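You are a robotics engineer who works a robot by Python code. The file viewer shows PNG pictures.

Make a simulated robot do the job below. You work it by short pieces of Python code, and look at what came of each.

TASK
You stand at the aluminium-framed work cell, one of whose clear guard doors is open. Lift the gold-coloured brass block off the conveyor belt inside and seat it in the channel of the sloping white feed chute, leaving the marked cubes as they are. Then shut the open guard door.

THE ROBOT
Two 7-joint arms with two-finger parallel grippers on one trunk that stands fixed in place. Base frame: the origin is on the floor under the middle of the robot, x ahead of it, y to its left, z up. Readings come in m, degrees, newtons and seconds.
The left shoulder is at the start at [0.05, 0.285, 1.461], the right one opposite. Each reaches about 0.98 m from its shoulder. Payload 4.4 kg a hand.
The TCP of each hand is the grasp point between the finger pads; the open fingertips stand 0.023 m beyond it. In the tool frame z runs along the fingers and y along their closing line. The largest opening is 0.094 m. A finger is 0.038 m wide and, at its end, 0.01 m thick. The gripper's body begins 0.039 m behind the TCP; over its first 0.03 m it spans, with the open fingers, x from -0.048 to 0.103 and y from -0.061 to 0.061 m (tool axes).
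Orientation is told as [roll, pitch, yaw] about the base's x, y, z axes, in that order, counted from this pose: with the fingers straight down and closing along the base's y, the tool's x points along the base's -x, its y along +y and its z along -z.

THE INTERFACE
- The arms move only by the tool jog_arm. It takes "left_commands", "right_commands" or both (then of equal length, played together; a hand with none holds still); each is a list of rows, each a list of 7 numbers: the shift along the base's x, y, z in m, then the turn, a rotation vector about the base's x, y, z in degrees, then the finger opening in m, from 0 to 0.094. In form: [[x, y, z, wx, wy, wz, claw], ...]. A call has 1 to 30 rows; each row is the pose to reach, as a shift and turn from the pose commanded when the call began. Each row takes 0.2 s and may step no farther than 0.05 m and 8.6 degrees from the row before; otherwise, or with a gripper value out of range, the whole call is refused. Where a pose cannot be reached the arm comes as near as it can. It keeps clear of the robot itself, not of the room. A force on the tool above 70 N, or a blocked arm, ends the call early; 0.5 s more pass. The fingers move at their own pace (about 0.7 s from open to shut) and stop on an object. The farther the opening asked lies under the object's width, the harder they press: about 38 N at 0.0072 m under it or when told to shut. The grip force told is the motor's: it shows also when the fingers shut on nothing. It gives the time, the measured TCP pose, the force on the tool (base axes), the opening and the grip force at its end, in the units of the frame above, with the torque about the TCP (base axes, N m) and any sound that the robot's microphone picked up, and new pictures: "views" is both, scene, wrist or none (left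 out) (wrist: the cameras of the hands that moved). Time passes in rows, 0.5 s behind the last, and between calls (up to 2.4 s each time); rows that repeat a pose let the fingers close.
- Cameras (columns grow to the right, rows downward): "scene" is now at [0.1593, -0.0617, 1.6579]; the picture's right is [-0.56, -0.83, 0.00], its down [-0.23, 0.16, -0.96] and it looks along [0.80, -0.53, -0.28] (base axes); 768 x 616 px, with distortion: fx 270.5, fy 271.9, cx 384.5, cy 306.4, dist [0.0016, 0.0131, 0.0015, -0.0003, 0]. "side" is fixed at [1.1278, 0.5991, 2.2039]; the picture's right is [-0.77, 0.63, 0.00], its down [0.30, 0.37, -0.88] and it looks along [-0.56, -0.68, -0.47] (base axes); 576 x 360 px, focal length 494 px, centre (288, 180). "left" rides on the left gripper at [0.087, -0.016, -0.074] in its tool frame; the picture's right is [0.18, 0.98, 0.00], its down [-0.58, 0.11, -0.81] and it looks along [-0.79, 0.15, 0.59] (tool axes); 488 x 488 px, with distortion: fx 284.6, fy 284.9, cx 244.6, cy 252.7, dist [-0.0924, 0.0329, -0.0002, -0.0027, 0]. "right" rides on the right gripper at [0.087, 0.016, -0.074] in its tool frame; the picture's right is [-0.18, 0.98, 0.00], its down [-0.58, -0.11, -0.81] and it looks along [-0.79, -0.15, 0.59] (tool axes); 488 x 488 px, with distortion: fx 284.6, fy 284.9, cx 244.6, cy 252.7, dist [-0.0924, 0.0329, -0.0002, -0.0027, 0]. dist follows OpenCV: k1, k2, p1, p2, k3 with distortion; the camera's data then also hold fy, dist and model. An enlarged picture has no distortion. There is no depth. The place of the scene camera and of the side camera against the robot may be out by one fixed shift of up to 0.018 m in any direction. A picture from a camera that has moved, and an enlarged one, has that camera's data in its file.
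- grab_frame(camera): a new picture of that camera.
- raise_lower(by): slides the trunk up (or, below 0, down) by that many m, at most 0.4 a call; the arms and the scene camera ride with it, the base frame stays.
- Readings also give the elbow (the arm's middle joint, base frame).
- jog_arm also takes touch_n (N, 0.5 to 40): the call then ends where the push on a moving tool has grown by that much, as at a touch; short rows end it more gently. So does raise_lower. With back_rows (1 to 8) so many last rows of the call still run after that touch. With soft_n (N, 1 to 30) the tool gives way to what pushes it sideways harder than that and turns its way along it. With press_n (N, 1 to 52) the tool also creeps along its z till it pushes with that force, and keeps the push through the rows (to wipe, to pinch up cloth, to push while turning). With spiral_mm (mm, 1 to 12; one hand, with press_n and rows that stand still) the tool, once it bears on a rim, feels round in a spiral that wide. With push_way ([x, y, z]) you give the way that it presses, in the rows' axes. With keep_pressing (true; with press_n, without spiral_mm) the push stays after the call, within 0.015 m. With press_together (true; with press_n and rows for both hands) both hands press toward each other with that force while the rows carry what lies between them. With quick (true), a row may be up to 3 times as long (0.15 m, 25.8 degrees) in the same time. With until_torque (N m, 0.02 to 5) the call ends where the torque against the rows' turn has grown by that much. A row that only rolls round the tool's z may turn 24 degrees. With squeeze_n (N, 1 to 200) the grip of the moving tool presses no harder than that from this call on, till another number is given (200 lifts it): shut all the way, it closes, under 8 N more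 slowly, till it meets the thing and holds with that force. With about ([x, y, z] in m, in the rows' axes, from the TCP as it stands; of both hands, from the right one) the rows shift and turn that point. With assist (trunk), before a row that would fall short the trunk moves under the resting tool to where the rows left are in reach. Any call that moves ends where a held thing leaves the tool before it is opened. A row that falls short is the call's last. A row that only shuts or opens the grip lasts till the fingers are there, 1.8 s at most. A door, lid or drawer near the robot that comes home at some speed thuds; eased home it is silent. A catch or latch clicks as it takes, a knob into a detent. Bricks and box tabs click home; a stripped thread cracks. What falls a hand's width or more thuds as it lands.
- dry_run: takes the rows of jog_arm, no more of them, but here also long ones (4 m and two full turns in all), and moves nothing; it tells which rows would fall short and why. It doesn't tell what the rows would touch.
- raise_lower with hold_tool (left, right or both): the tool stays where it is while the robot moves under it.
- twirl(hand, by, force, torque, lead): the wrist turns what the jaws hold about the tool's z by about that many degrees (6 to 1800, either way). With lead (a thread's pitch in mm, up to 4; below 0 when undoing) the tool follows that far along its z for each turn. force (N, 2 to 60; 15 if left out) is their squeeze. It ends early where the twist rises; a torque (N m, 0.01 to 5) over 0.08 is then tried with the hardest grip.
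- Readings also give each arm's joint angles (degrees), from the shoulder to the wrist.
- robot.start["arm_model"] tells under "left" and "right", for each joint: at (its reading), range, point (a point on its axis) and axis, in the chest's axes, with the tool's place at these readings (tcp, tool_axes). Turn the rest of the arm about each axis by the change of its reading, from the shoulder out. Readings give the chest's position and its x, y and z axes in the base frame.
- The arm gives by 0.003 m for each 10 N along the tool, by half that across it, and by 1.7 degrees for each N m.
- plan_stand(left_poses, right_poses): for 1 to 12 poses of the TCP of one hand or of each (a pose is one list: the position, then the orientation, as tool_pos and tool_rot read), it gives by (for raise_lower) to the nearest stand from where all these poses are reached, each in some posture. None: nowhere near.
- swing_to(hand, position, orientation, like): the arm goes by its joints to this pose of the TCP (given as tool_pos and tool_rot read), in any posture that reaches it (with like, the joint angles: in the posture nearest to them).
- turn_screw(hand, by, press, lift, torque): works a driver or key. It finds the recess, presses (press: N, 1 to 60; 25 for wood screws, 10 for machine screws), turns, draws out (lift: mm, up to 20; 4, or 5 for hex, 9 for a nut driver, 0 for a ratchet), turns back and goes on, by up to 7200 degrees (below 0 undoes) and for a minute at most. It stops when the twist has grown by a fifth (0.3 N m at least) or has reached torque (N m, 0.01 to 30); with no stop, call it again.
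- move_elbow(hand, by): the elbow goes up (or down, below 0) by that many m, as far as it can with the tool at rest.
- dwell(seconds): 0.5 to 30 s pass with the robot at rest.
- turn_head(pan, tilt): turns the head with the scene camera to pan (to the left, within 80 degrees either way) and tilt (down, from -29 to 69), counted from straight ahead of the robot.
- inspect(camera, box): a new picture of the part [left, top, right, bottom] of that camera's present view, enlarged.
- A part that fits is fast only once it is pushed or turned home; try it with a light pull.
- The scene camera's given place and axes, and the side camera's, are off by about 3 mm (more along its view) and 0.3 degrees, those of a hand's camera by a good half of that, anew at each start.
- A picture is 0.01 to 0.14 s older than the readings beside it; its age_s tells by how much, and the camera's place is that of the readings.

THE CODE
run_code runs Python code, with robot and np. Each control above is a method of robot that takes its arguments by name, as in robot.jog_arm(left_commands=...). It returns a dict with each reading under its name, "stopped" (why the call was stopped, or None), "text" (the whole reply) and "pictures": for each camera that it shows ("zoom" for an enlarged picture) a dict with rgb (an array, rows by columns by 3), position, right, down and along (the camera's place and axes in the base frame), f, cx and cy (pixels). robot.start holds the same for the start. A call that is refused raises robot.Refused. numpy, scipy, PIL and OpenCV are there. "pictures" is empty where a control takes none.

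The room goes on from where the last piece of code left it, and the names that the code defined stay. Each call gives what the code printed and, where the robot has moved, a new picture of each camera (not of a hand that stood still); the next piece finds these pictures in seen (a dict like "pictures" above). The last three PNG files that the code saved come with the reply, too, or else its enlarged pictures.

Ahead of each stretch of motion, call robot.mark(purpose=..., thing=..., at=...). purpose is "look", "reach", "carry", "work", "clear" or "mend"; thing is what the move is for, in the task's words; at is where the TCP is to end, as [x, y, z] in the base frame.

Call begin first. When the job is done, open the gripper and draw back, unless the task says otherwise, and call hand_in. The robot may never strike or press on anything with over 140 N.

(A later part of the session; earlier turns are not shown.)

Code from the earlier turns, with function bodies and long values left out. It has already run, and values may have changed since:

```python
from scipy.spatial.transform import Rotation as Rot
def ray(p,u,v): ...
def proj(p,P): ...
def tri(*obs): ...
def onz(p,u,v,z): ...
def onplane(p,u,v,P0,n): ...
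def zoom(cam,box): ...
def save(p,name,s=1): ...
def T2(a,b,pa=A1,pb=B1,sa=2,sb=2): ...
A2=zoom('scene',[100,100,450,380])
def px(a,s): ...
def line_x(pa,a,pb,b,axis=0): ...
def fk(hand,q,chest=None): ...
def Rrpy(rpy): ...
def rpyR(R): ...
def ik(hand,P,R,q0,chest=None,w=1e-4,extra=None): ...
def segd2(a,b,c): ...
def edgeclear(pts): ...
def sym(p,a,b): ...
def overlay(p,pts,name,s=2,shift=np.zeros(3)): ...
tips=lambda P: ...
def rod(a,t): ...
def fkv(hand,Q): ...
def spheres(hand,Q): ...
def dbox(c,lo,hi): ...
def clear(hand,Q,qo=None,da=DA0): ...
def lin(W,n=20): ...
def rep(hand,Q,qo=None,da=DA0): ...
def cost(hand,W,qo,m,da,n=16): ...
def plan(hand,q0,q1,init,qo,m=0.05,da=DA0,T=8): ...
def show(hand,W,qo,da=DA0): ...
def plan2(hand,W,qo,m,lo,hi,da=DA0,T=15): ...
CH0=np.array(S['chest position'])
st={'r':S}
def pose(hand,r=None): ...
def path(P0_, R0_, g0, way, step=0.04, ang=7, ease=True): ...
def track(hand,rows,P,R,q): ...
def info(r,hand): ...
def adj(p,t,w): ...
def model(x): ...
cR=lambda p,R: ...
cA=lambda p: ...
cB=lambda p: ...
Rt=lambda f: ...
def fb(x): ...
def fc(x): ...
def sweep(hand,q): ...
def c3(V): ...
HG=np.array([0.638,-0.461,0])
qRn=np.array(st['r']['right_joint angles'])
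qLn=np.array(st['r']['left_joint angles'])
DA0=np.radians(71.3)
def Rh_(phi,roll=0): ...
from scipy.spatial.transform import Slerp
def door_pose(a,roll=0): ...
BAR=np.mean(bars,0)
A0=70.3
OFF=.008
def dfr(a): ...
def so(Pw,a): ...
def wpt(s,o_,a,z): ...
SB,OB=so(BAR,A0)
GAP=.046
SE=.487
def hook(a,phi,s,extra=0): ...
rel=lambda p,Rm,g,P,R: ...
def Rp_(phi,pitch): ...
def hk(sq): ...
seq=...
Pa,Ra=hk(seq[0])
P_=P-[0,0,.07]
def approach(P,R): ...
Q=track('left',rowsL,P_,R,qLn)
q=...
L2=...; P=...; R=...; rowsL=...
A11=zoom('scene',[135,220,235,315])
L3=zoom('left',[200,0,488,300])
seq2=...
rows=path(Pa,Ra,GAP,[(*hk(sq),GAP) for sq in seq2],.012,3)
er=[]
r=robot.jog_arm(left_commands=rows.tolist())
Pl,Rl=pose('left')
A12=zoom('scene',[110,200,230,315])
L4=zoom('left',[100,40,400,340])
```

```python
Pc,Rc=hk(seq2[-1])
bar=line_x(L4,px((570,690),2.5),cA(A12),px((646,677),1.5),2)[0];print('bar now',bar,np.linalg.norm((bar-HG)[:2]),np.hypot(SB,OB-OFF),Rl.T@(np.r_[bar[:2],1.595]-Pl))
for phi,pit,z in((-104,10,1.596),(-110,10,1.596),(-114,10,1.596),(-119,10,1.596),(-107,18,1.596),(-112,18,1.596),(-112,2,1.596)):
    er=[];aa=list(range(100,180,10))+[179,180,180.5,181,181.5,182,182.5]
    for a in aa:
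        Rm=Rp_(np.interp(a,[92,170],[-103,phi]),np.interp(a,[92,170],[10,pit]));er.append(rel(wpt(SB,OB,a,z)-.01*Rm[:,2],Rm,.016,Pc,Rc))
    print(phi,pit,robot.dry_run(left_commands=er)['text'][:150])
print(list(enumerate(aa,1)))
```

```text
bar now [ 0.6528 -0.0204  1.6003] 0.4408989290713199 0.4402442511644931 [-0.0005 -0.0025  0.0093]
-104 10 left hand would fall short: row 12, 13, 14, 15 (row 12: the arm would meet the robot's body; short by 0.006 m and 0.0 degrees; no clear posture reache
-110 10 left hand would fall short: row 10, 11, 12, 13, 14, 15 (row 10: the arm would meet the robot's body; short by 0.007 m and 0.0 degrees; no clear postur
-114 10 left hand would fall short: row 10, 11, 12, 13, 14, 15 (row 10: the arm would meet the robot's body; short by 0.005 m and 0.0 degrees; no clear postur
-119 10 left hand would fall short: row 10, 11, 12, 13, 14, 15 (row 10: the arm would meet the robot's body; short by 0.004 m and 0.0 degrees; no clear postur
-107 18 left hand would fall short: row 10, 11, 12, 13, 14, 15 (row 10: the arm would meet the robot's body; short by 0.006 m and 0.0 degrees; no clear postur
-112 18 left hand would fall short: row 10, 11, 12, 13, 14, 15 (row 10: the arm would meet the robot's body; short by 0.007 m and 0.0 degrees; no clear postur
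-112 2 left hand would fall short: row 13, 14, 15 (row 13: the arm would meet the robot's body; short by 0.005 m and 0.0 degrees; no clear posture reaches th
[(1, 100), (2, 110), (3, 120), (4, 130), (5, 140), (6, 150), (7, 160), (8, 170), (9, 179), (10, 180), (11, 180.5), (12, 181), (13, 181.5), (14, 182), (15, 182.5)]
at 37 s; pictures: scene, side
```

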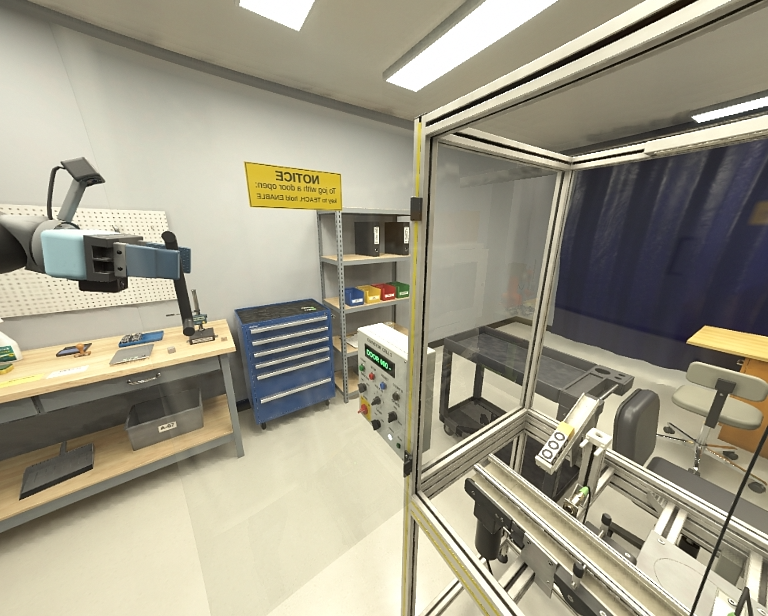

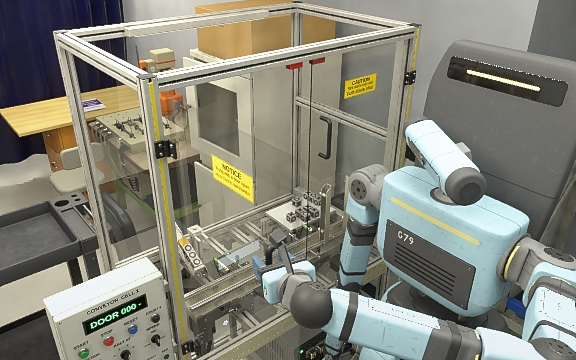

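```python
for phi,pit,z in((-100,10,1.596),(-100,5,1.596),(-104,5,1.596),(-107,3,1.596),(-104,2,1.596),(-100,2,1.596),(-108,0,1.596),(-104,3,1.60)):
    er=[];aa=list(range(100,180,10))+[179,180,180.5,181,181.5,182,182.5,183]
    for a in aa:
        Rm=Rp_(np.interp(a,[92,170],[-103,phi]),np.interp(a,[92,170],[10,pit]));er.append(rel(wpt(SB,OB,a,z)-.01*Rm[:,2],Rm,.016,Pc,Rc))
    print(phi,pit,robot.dry_run(left_commands=er)['text'][:170])
```

```text
-100 10 left hand would fall short: row 11, 12, 13, 14, 15, 16 (row 11: the arm would meet the robot's body; short by 0.006 m and 0.0 degrees; no clear posture reaches the last p
-100 5 left hand would fall short: row 11, 12, 13, 14, 15, 16 (row 11: the arm would meet the robot's body; short by 0.003 m and 0.0 degrees; no clear posture reaches the last p
-104 5 left hand would fall short: row 12, 13, 14, 15, 16 (row 12: the arm would meet the robot's body; short by 0.003 m and 0.0 degrees; no clear posture reaches the last pose 
-107 3 left hand would fall short: row 12, 13, 14, 15, 16 (row 12: the arm would meet the robot's body; short by 0.005 m and 0.0 degrees; no clear posture reaches the last pose 
-104 2 left hand would fall short: row 12, 13, 14, 15, 16 (row 12: the arm would meet the robot's body; short by 0.003 m and 0.0 degrees; no clear posture reaches the last pose 
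-100 2 left hand would fall short: row 11, 12, 13, 14, 15, 16 (row 11: the arm would meet the robot's body; short by 0.003 m and 0.0 degrees; no clear posture reaches the last p
-108 0 left hand would fall short: row 13, 14, 15, 16 (row 13: the arm would meet the robot's body; short by 0.006 m and 0.0 degrees; no clear posture reaches the last pose from
-104 3 left hand would fall short: row 12, 13, 14, 15, 16 (row 12: the arm would meet the robot's body; short by 0.003 m and 0.0 degrees; no clear posture reaches the last pose
at 37 s; pictures: scene, side
```

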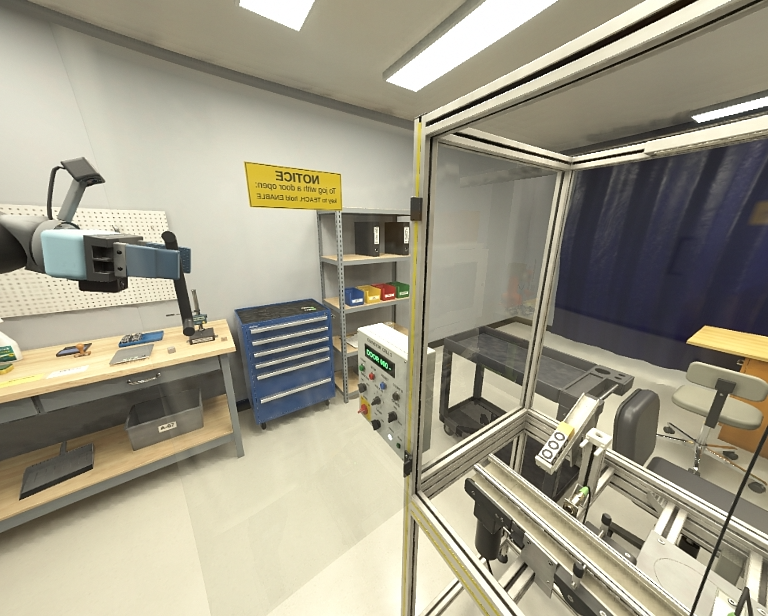

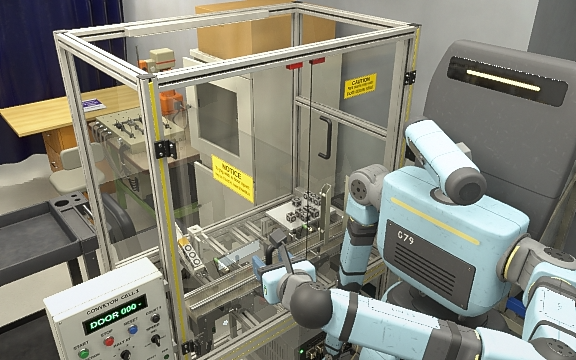

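```python
RB=np.linalg.norm((bar-HG)[:2]);DL=np.degrees(np.arctan2(OB-OFF,SB))
def grip_pose(a,dep=.012,dr=0):
    Rm=Rp_(np.interp(a,[92,170],[-103,-105]),np.interp(a,[92,170],[10,5]));t=np.radians(a-DL)
    return HG+(RB+dr)*np.array([np.cos(t),np.sin(t),0])+[0,0,1.5945]-dep*Rm[:,2],Rm
a1=np.degrees(np.arctan2(*(bar-HG)[[1,0]]))+DL;print(a1)
Pl,Rl=pose('left');Pb=(Pl+Pc)/2
rows=[rel(*grip_pose(a1),GAP,Pb,Rc),rel(*grip_pose(a1),0,Pb,Rc)];rows[0][6]=.03;print(np.round(rows,4))
aa=a1+np.cumsum([.8,1.8]+[2.8]*15+[1.8,.8])
rows+=[rel(*grip_pose(a),0,Pb,Rc) for a in aa]
robot.mark(purpose='work',thing='open guard door',at=grip_pose(180)[0].tolist())
r=robot.jog_arm(left_commands=rows,squeeze_n=10);info(r,'left');a2=aa[-1];print(a2,grip_pose(a2)[0])
Pl,Rl=pose('left')
L5=zoom('left',[100,40,400,340]);overlay(L5,[Pl+Rl@[0,0,d]+[0,0,1.615-Pl[2]] for d in(0,.012,.023)],'b.png',2)
```

```text
92.47817809385425
[[ 0.0031  0.0017  0.0005 -0.0299  0.0069 -0.0123  0.03  ]
 [ 0.0031  0.0017  0.0005 -0.0299  0.0069 -0.0123  0.    ]]
stopped: None
clock: 44.1
left_tool_pos: [0.3261, -0.1389, 1.5958]
left_tool_rot: [-2.0, 82.6, 73.9]
left_contact_force: [-1.4, 2.0, 0.0]
left_wrist_torque: [-0.12, -0.01, -0.05]
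left_finger_gap: 0.014
left_grasp_force: 7.5
left_joint angles: [117.0, 20.7, -89.1, 119.7, -7.8, 6.8, -55.8]
left_elbow: [0.4059, 0.4148, 1.6322]
left joints allow a turn about the tool's z of: [180.0, -300.0]
trunk travel left (down, up): [-0.528, 0.036]
chest position: [0.0002, 0.0002, 1.448]
chest axes: [[1.0, 0.0, 0.0003], [0.0, 1.0, -0.0002], [-0.0003, 0.0002, 1.0]]
head pan, tilt: [-33.8, 16.3]
139.67817809385423 [ 0.3277 -0.1392  1.596 ]
at 44 s; pictures: scene, left, side, b.png
```

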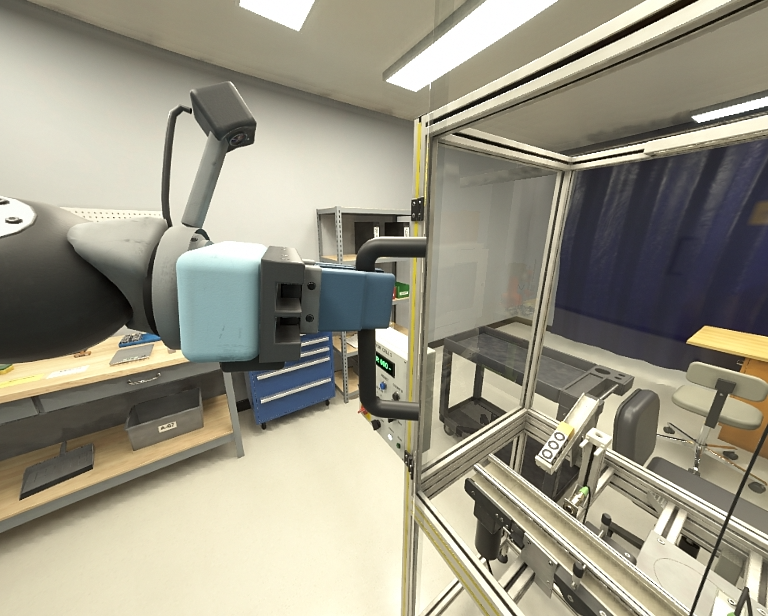

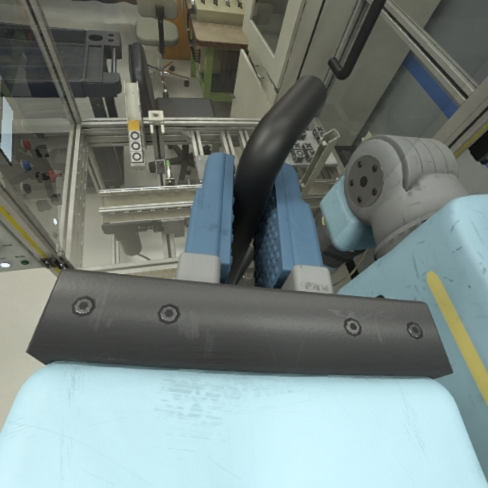

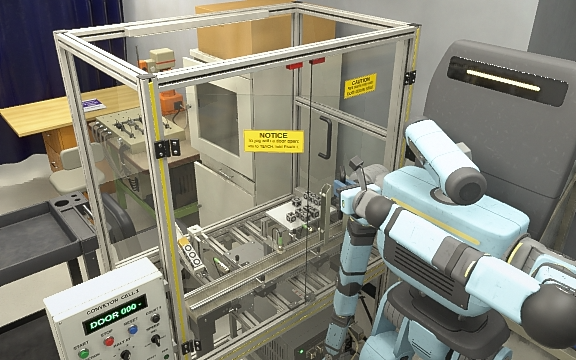

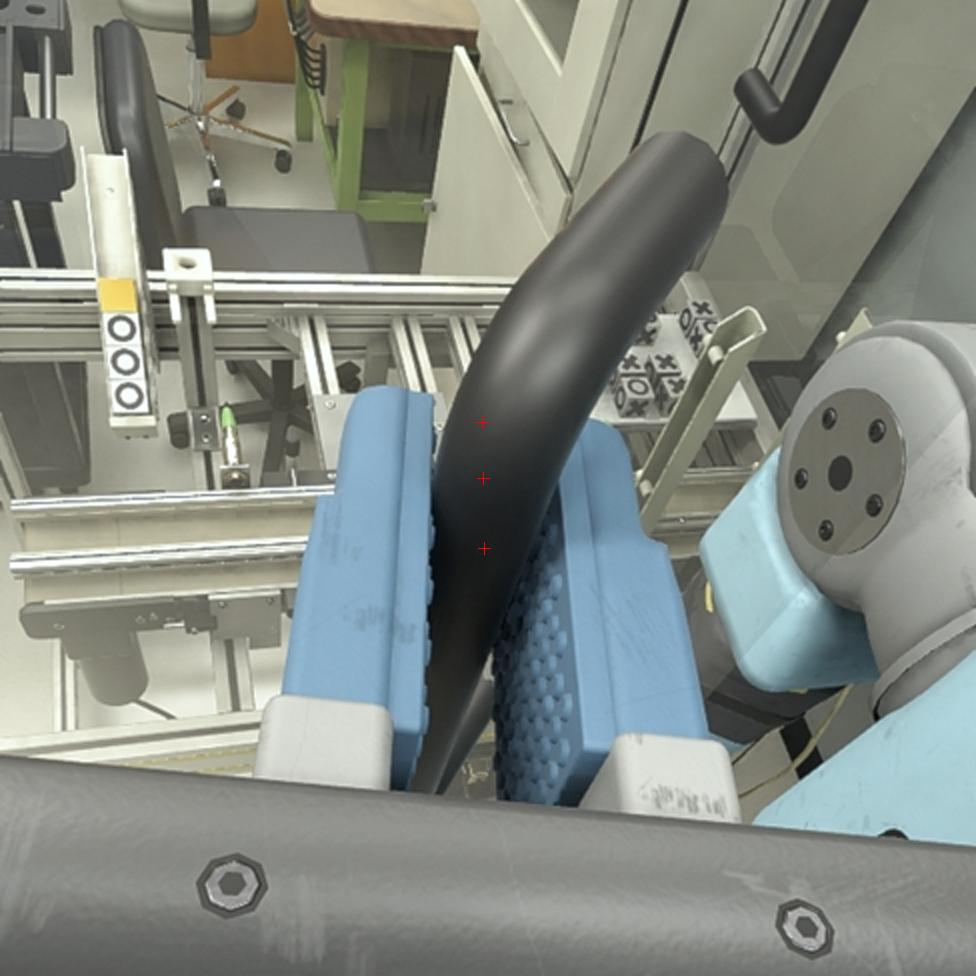

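```python
A13=zoom('scene',[290,225,450,425]);overlay(cA(A13),[Pl+Rl@[sx*.0185,.007,.023] for sx in(-1,1)]+[Pl+Rl@[0,0,d]+[0,0,-.03] for d in(0,.006,.012)],'a.png',1.5)
Xb=onplane(cA(seen['scene']),367,345,Pl,Rl[:,1]);print(Xb,Rl.T@(np.r_[Xb[:2],Pl[2]]-Pl),np.linalg.norm((Xb-HG)[:2]))
L6=zoom('left',[300,0,420,100]);save(L6,'b.png',1.5)
B16=zoom('side',[300,105,350,170]);save(B16,'c.png',2)
```

```text
[ 0.3245 -0.146   1.5577] [ 0.0009 -0.0002  0.0072] 0.44444394382563496
at 44 s; pictures: a.png, b.png, c.png
```

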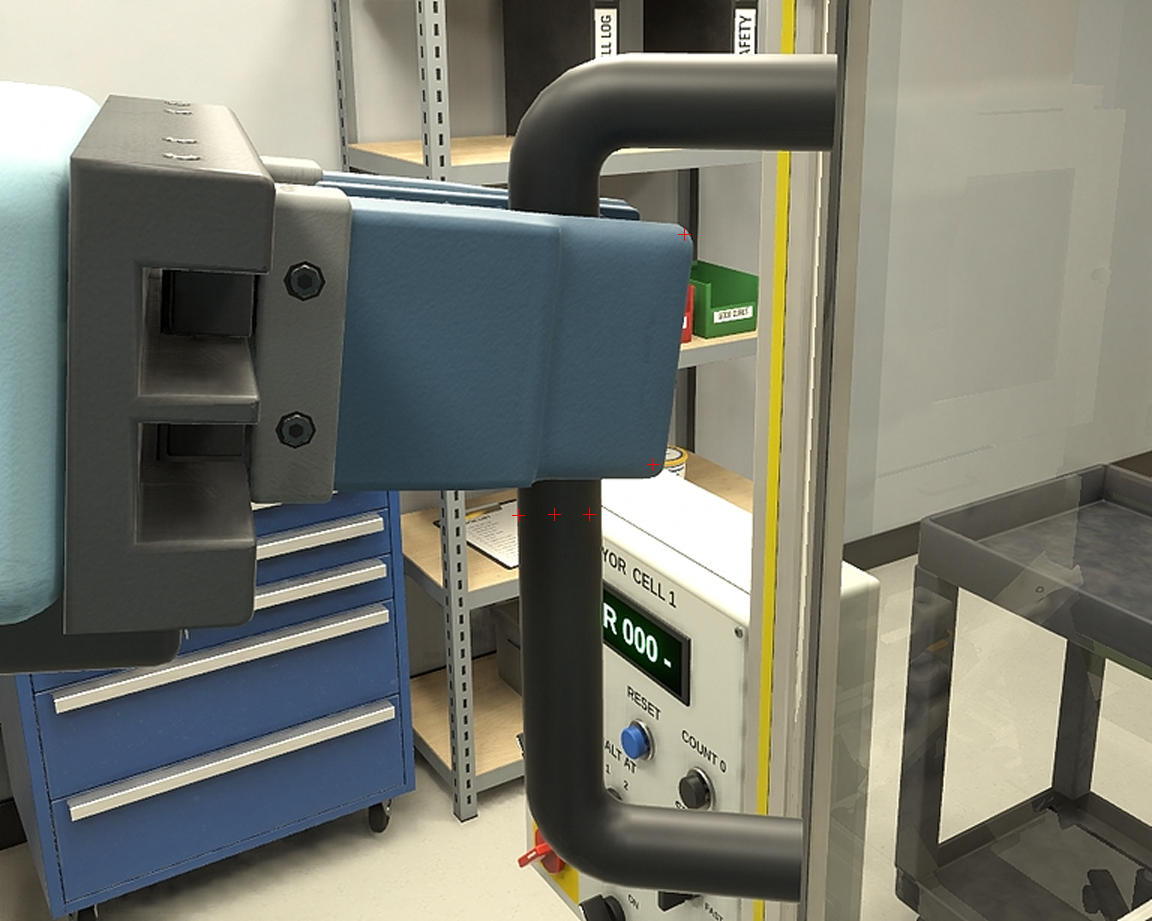

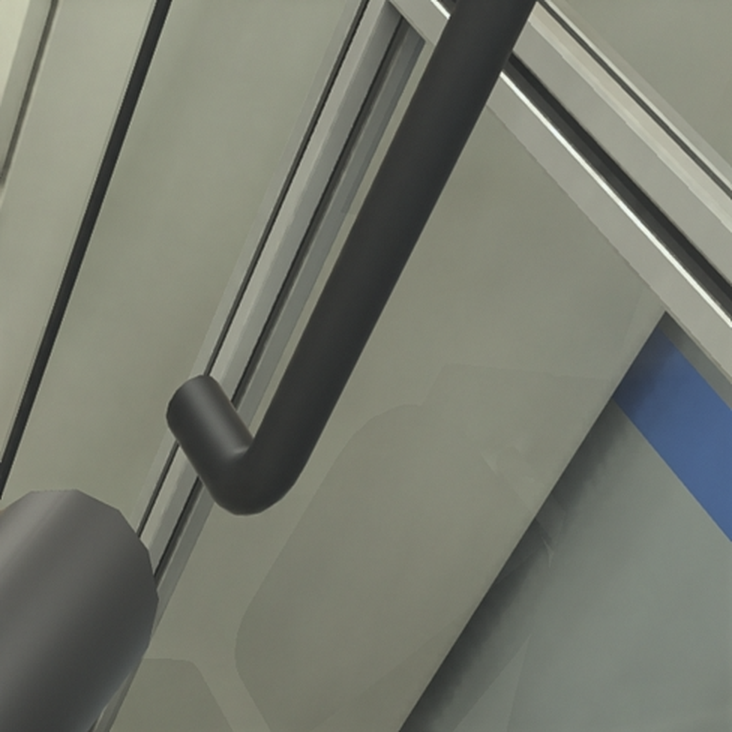

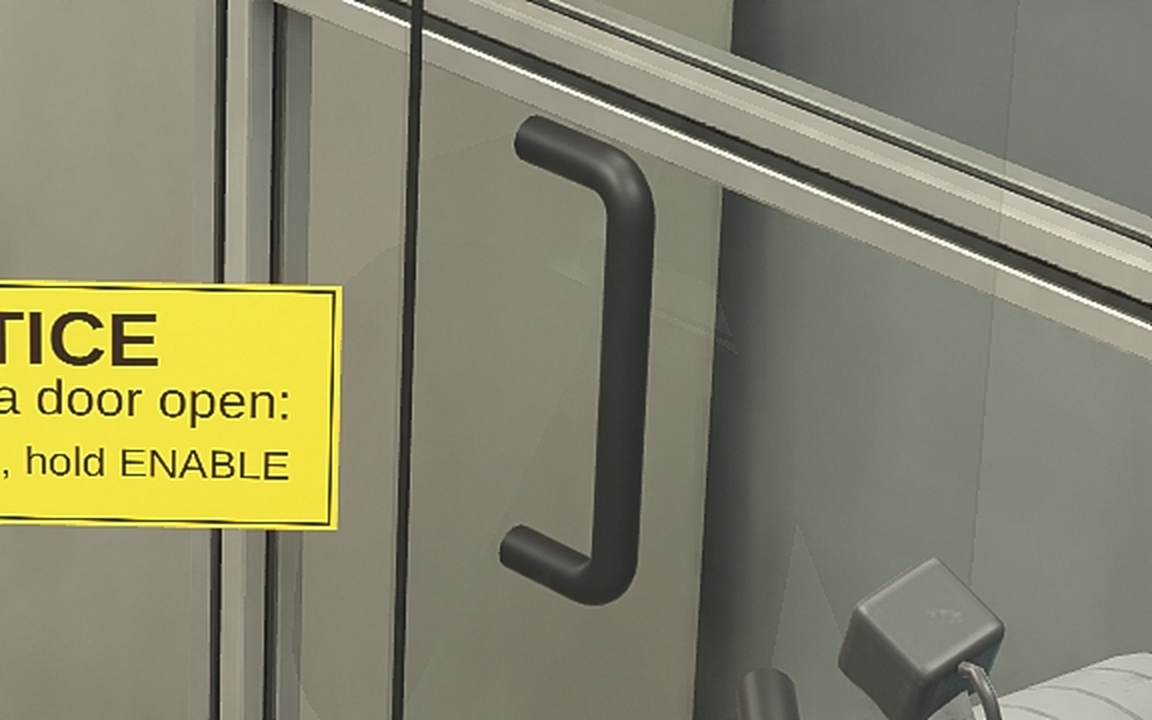

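```python
print('other handle bar',line_x(L6,px((370,260),1.5),cB(B16),px((622,400),2),2)[0])
HG=np.array([0.6335,-0.461,0])
a2=np.degrees(np.arctan2(*(Xb-HG)[[1,0]]))+DL;print(a2,np.linalg.norm((Xb-HG)[:2]))
Pb=Pl.copy();Rb=grip_pose(139.68)[1]
w=np.array([.8,1.8]+[2.6]*10+[2.2,1.8,1.4,1.1,.8,.5]);aa=a2+np.cumsum(w)*(176-a2)/w.sum()
rows=[rel(*grip_pose(a,np.interp(a,[a2,176],[.007,.011]),np.interp(a,[a2,a2+6],[0,.001])),0,Pb,Rb) for a in aa]
print(np.round(rows[:2],4),robot.dry_run(left_commands=rows)['text'])
r=robot.jog_arm(left_commands=rows);info(r,'left')
Pl,Rl=pose('left')
B17=zoom('side',[270,70,350,170]);overlay(cB(B17),[Pl+Rl@[0,0,d]+[0,0,-.05] for d in(0,.012)],'a.png',2)
L7=zoom('left',[100,0,488,340]);save(L7,'b.png',2)
```

```text
other handle bar [ 0.0981 -0.4314  1.5547]
138.85030866951567 0.44128128152743373
[[-0.0042 -0.0049 -0.0004  0.0008 -0.0002  0.0003  0.    ]
 [-0.0141 -0.0147 -0.0004 -0.1133  0.0288 -0.0468  0.    ]] every row is in reach
stopped: None
clock: 48.1
left_tool_pos: [0.1978, -0.3865, 1.5966]
left_tool_rot: [1.1, 85.0, 75.8]
left_contact_force: [-4.3, 0.7, -0.5]
left_wrist_torque: [0.08, -0.01, -0.02]
left_finger_gap: 0.014
left_grasp_force: 7.2
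left_joint angles: [124.2, -17.3, -86.6, 97.0, -5.8, -8.8, -51.3]
left_elbow: [0.3784, 0.1431, 1.6738]
left joints allow a turn about the tool's z of: [100.0, -310.0]
trunk travel left (down, up): [-0.528, 0.036]
chest position: [-0.0002, 0.0001, 1.448]
chest axes: [[1.0, 0.0, 0.0007], [0.0, 1.0, -0.0001], [-0.0007, 0.0001, 1.0]]
head pan, tilt: [-33.8, 16.3]
at 48 s; pictures: scene, left, side, a.png, b.png
```

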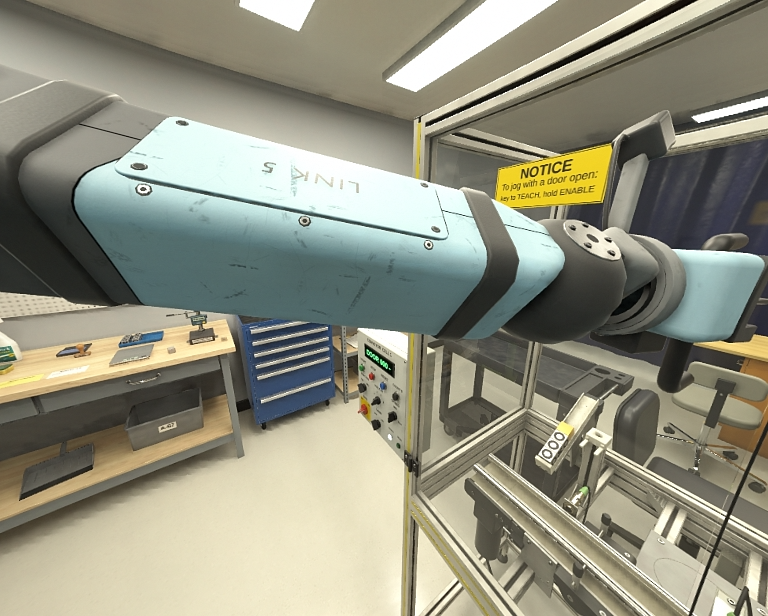

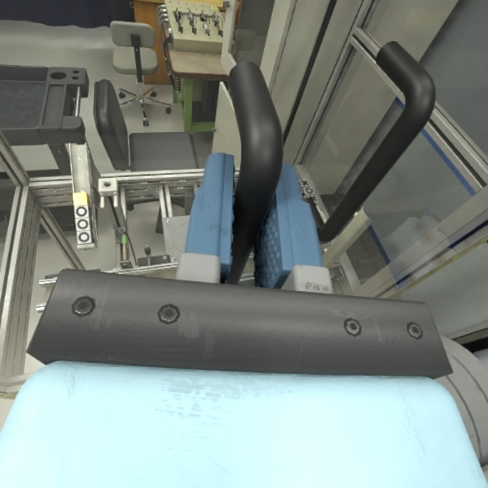

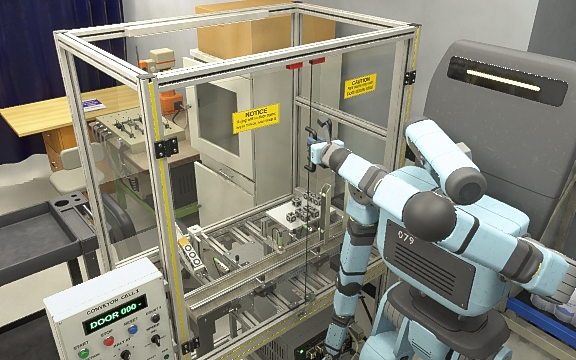

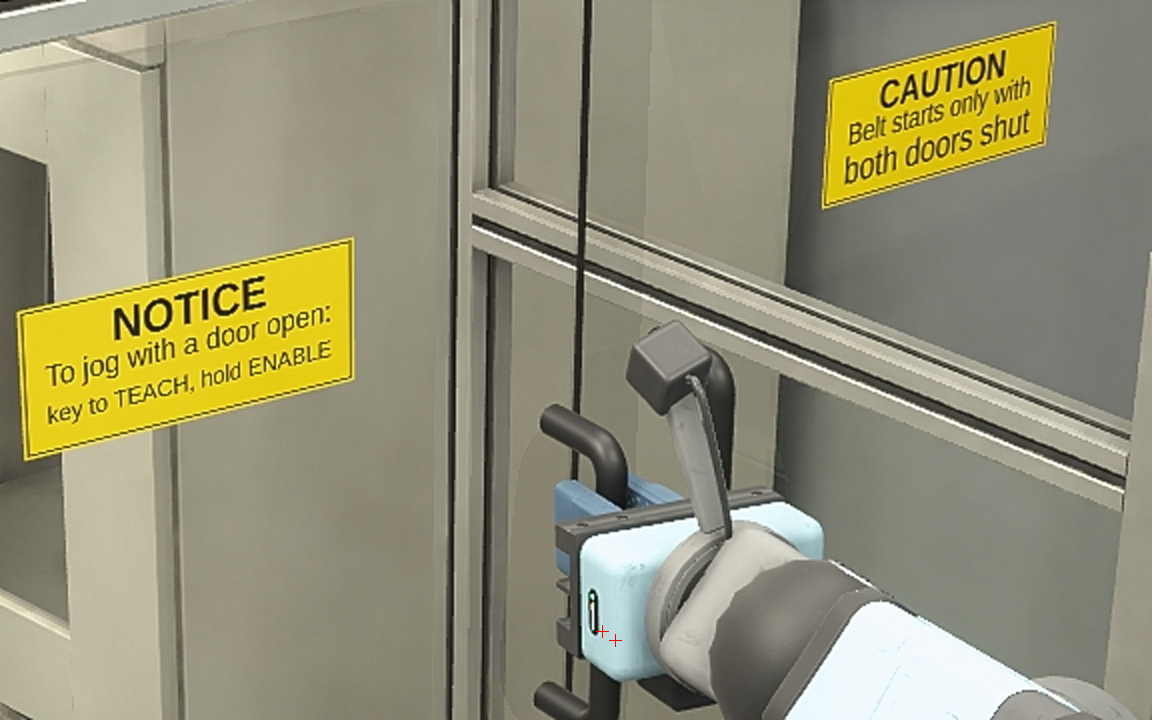

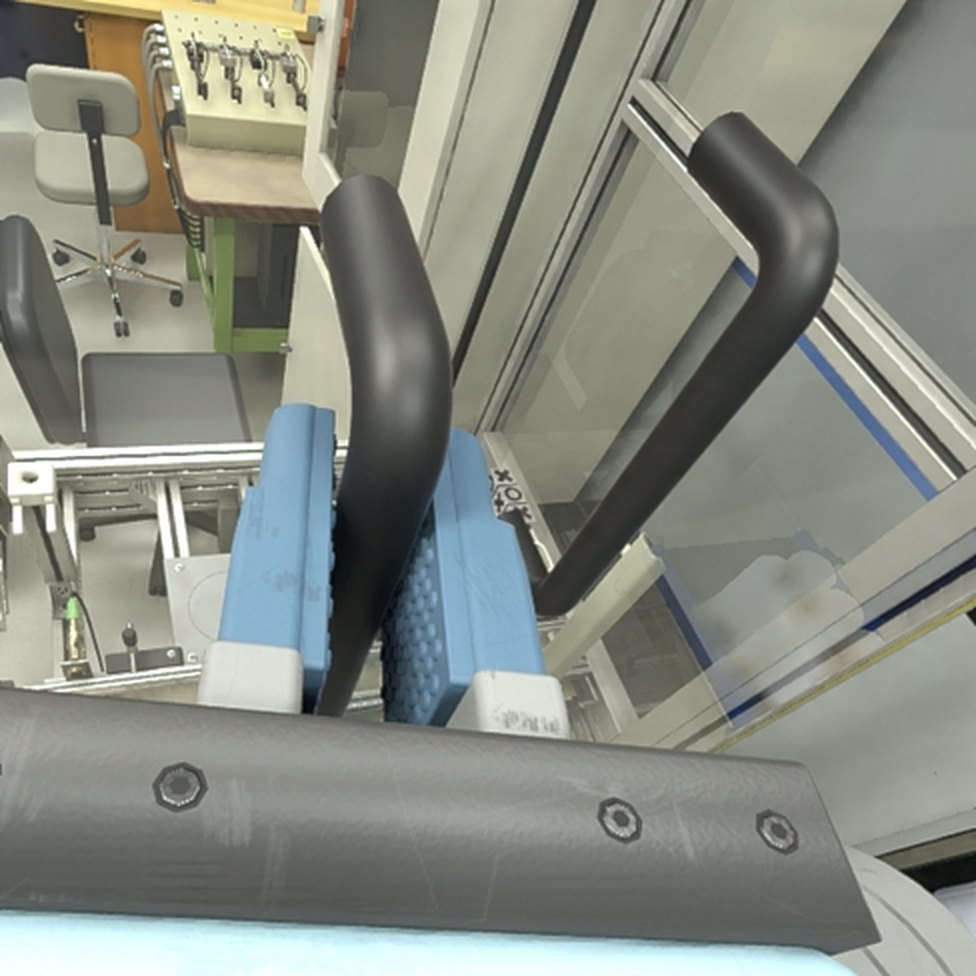

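```python
b_me=onplane(cB(B17),*px((611,490),2),Pl,Rl[:,1]);print('bar',b_me,Rl.T@(np.r_[b_me[:2],Pl[2]]-Pl))
print('base mine',T2((361,203),(552,418),L7,cB(B17)))
print('base other',T2((724,142),(530,138),L7,cB(B16)))
print('by z',onz(L7,*px((361,203),2),1.63),onz(L7,*px((724,142),2),1.63))
print('bar other',line_x(L7,px((690,425),2),cB(B16),px((622,400),2),2)[0])
Rb=grip_pose(176)[1]
for phi,pit in((-105,5),(-110,2),(-108,0)):
    ys=np.arange(.02,.0501,.002)
    print(phi,pit,robot.dry_run(left_commands=[rel(Pl+[-.003,-y,0],Rp_(phi,pit),0,Pl,Rb) for y in ys])['text'])
print(list(enumerate((Pl[1]-ys).round(4).tolist(),1)))
```

```text
bar [ 0.1958 -0.3939  1.6126] [ 0.0007 -0.      0.0077]
base mine (array([ 0.1923, -0.4361,  1.6317]), [0.0013, 0.0013])
base other (array([ 0.1122, -0.4574,  1.6389]), [0.0014, 0.0014])
by z [ 0.1901 -0.4424  1.63  ] [ 0.0888 -0.4808  1.63  ]
bar other [ 0.1047 -0.4248  1.5941]
-105 5 left hand would fall short: row 11, 12, 13, 14, 15, 16 (row 11: the arm would meet the robot's body; short by 0.004 m and 0.0 degrees; no clear posture reaches the last pose from here; with assist the robot looks for a place from which the rows are in reach)
-110 2 left hand would fall short: row 11, 12, 13, 14, 15, 16 (row 11: the arm would meet the robot's body; short by 0.004 m and 0.0 degrees; no clear posture reaches the last pose from here; with assist the robot looks for a place from which the rows are in reach)
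-108 0 left hand would fall short: row 11, 12, 13, 14, 15, 16 (row 11: the arm would meet the robot's body; short by 0.004 m and 0.0 degrees; no clear posture reaches the last pose from here; with assist the robot looks for a place from which the rows are in reach)
[(1, -0.4065), (2, -0.4085), (3, -0.4105), (4, -0.4125), (5, -0.4145), (6, -0.4165), (7, -0.4185), (8, -0.4205), (9, -0.4225), (10, -0.4245), (11, -0.4265), (12, -0.4285), (13, -0.4305), (14, -0.4325), (15, -0.4345), (16, -0.4365)]
at 48 s; pictures: scene, side
```

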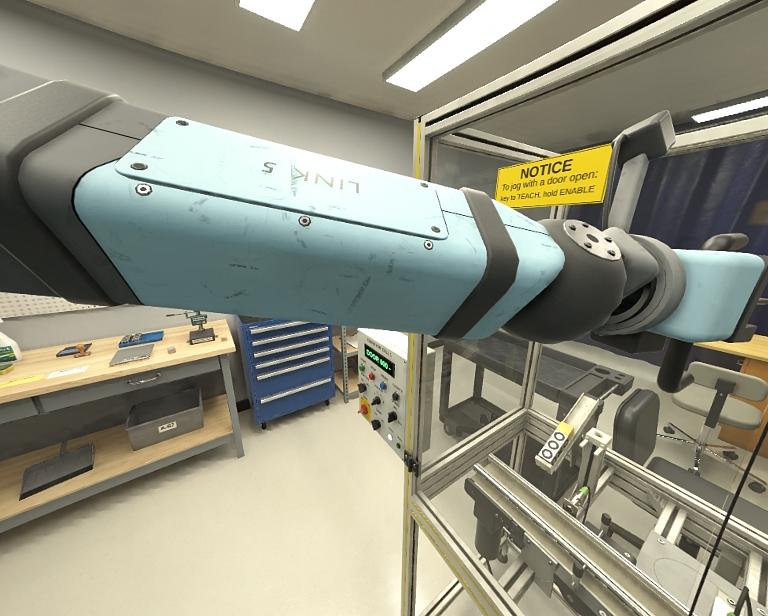

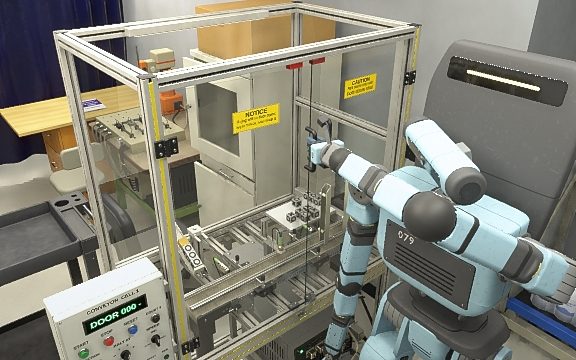

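```python
ys=[.003,.008,.013,.018,.022,.026,.029,.032,.034,.036,.038]
rows=[rel(Pl+[-.0036*min(y/.03,1),-y,0],Rp_(-105-2*y/.038,5-2*y/.038),0,Pl,Rb) for y in ys]
print(robot.dry_run(left_commands=rows)['text'])
r=robot.jog_arm(left_commands=rows,touch_n=9);info(r,'left')
Pl,Rl=pose('left')
save(zoom('side',[270,275,340,325]),'a.png',2)
save(zoom('side',[260,45,360,175]),'b.png',2)
save(zoom('side',[50,270,180,360]),'c.png',1.5)
```

```text
every row is in reach
stopped: None
clock: 51.1
left_tool_pos: [0.1952, -0.4258, 1.594]
left_tool_rot: [2.9, 86.8, 75.9]
left_contact_force: [-4.7, -4.5, 0.7]
left_wrist_torque: [-0.04, 0.01, -0.01]
left_finger_gap: 0.014
left_grasp_force: 7.2
left_joint angles: [116.2, -22.8, -82.6, 90.3, 25.0, -7.0, -90.4]
left_elbow: [0.3862, 0.1036, 1.6178]
left joints allow a turn about the tool's z of: [0.0, -290.0]
trunk travel left (down, up): [-0.528, 0.036]
chest position: [-0.0015, -0.0007, 1.449]
chest axes: [[1.0, 0.0, 0.0011], [0.0, 1.0, 0.0006], [-0.0011, -0.0006, 1.0]]
head pan, tilt: [-33.8, 16.3]
heard: click
at 51 s; pictures: scene, left, side, a.png, b.png, c.png
```

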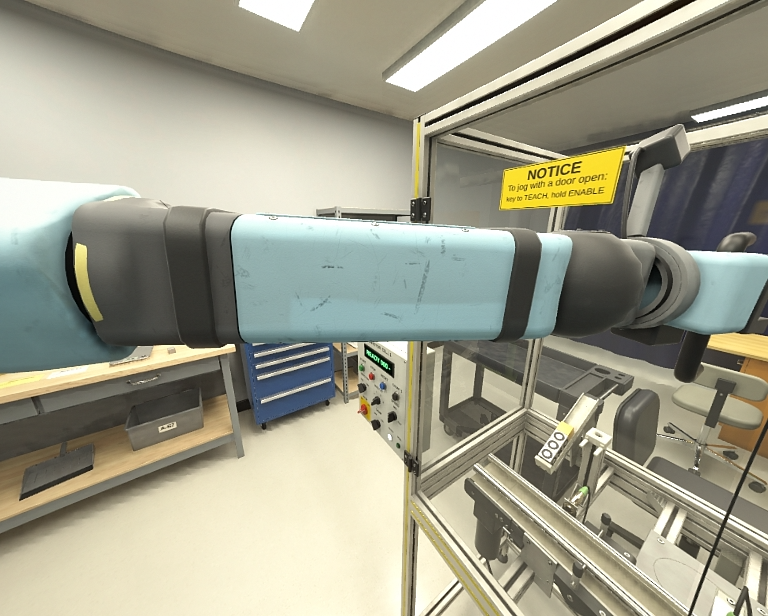

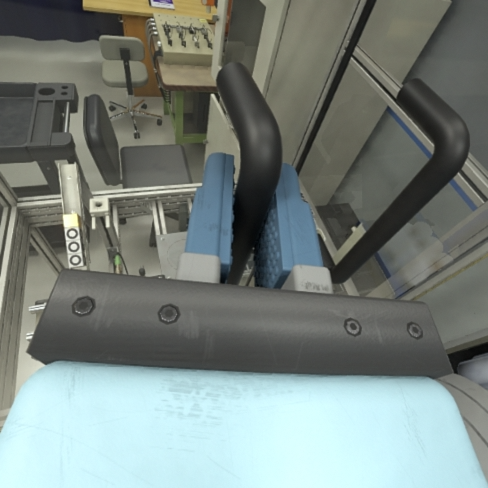

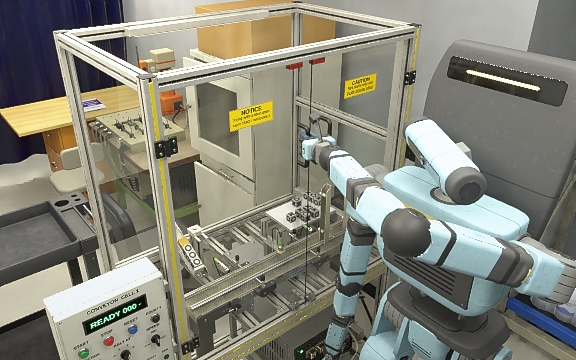

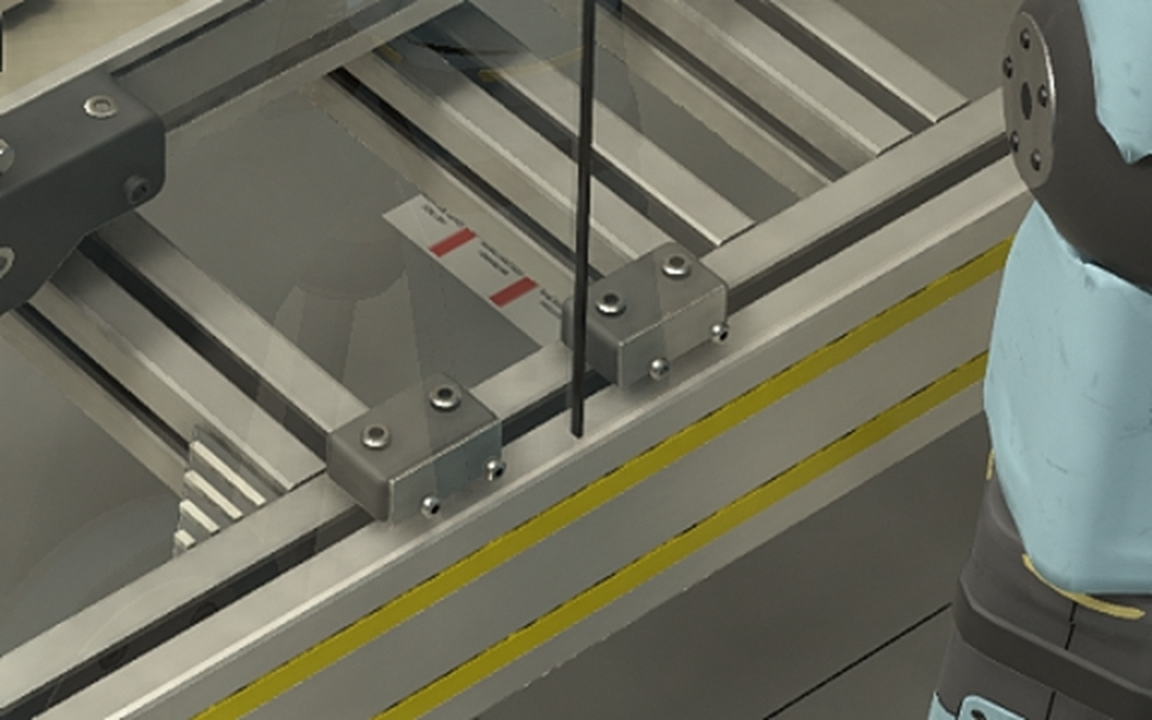

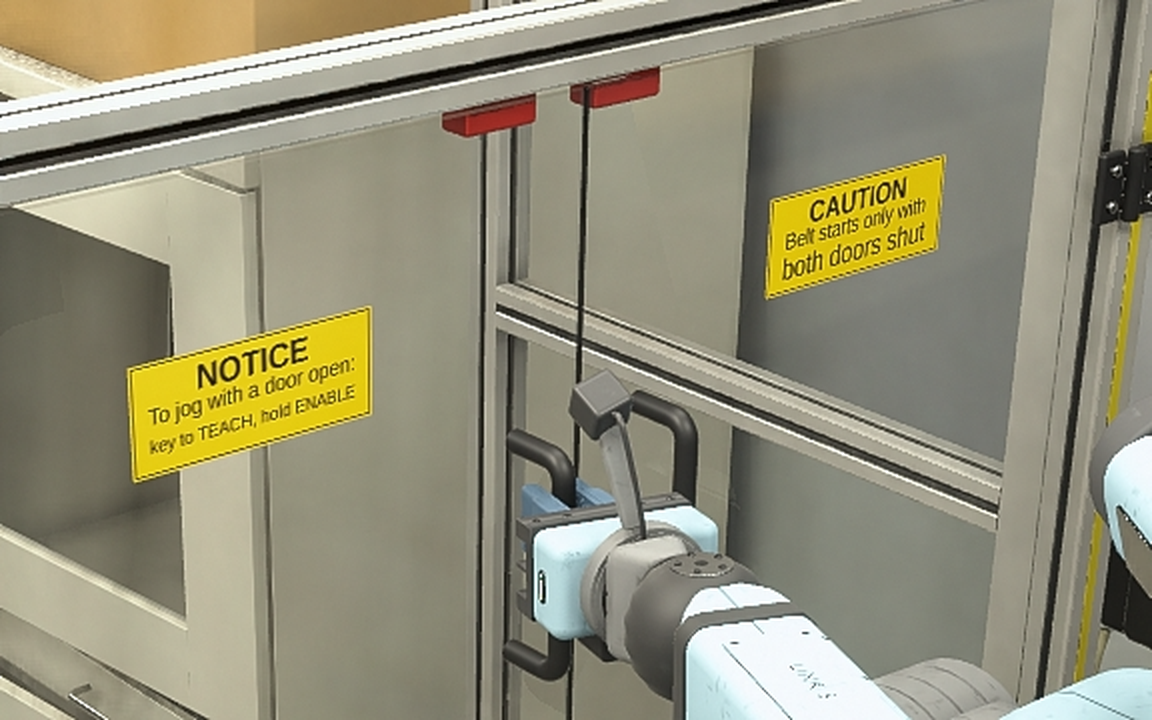

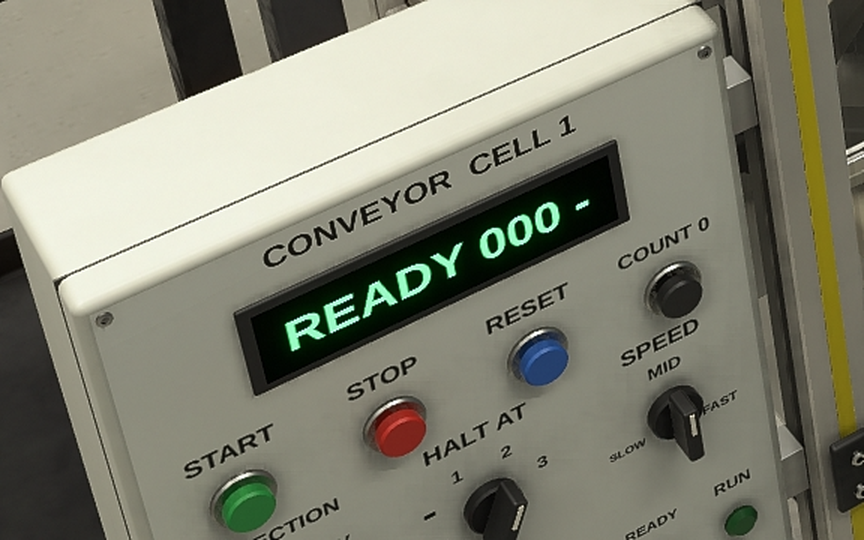

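```python
Rb=Rp_(-107,3);END=np.array([.32,-.20,1.58])
rows=[[0,0,0,0,0,0,.048]]+path(Pl,Rb,.048,[(Pl-.05*Rb[:,2],Rb,.055),(END,Rb,.094)],.03,6).tolist()
print(robot.dry_run(left_commands=rows)['text'])
robot.mark(purpose='clear',thing='guard door',at=END.tolist())
r=robot.jog_arm(left_commands=rows);info(r,'left')
save(zoom('side',[270,275,340,325]),'a.png',1.5)
save(zoom('scene',[490,385,630,535]),'b.png',1.5)
save(zoom('side',[40,180,360,360]),'c.png',2)
```

```text
every row is in reach
stopped: None
clock: 55.1
left_tool_pos: [0.3218, -0.1961, 1.5817]
left_tool_rot: [2.0, 87.1, 75.2]
left_contact_force: [0.9, -0.3, -0.9]
left_wrist_torque: [0.01, 0.02, -0.01]
left_finger_gap: 0.0941
left_grasp_force: 0.1
left_joint angles: [111.4, 12.2, -87.9, 114.5, 20.0, 4.6, -88.3]
left_elbow: [0.435, 0.3547, 1.6028]
left joints allow a turn about the tool's z of: [170.0, -310.0]
trunk travel left (down, up): [-0.528, 0.036]
chest position: [-0.0002, -0.0009, 1.4485]
chest axes: [[1.0, 0.0, 0.0001], [0.0, 1.0, 0.0001], [-0.0001, -0.0001, 1.0]]
head pan, tilt: [-33.8, 16.3]
at 55 s; pictures: scene, left, side, a.png, b.png, c.png
```

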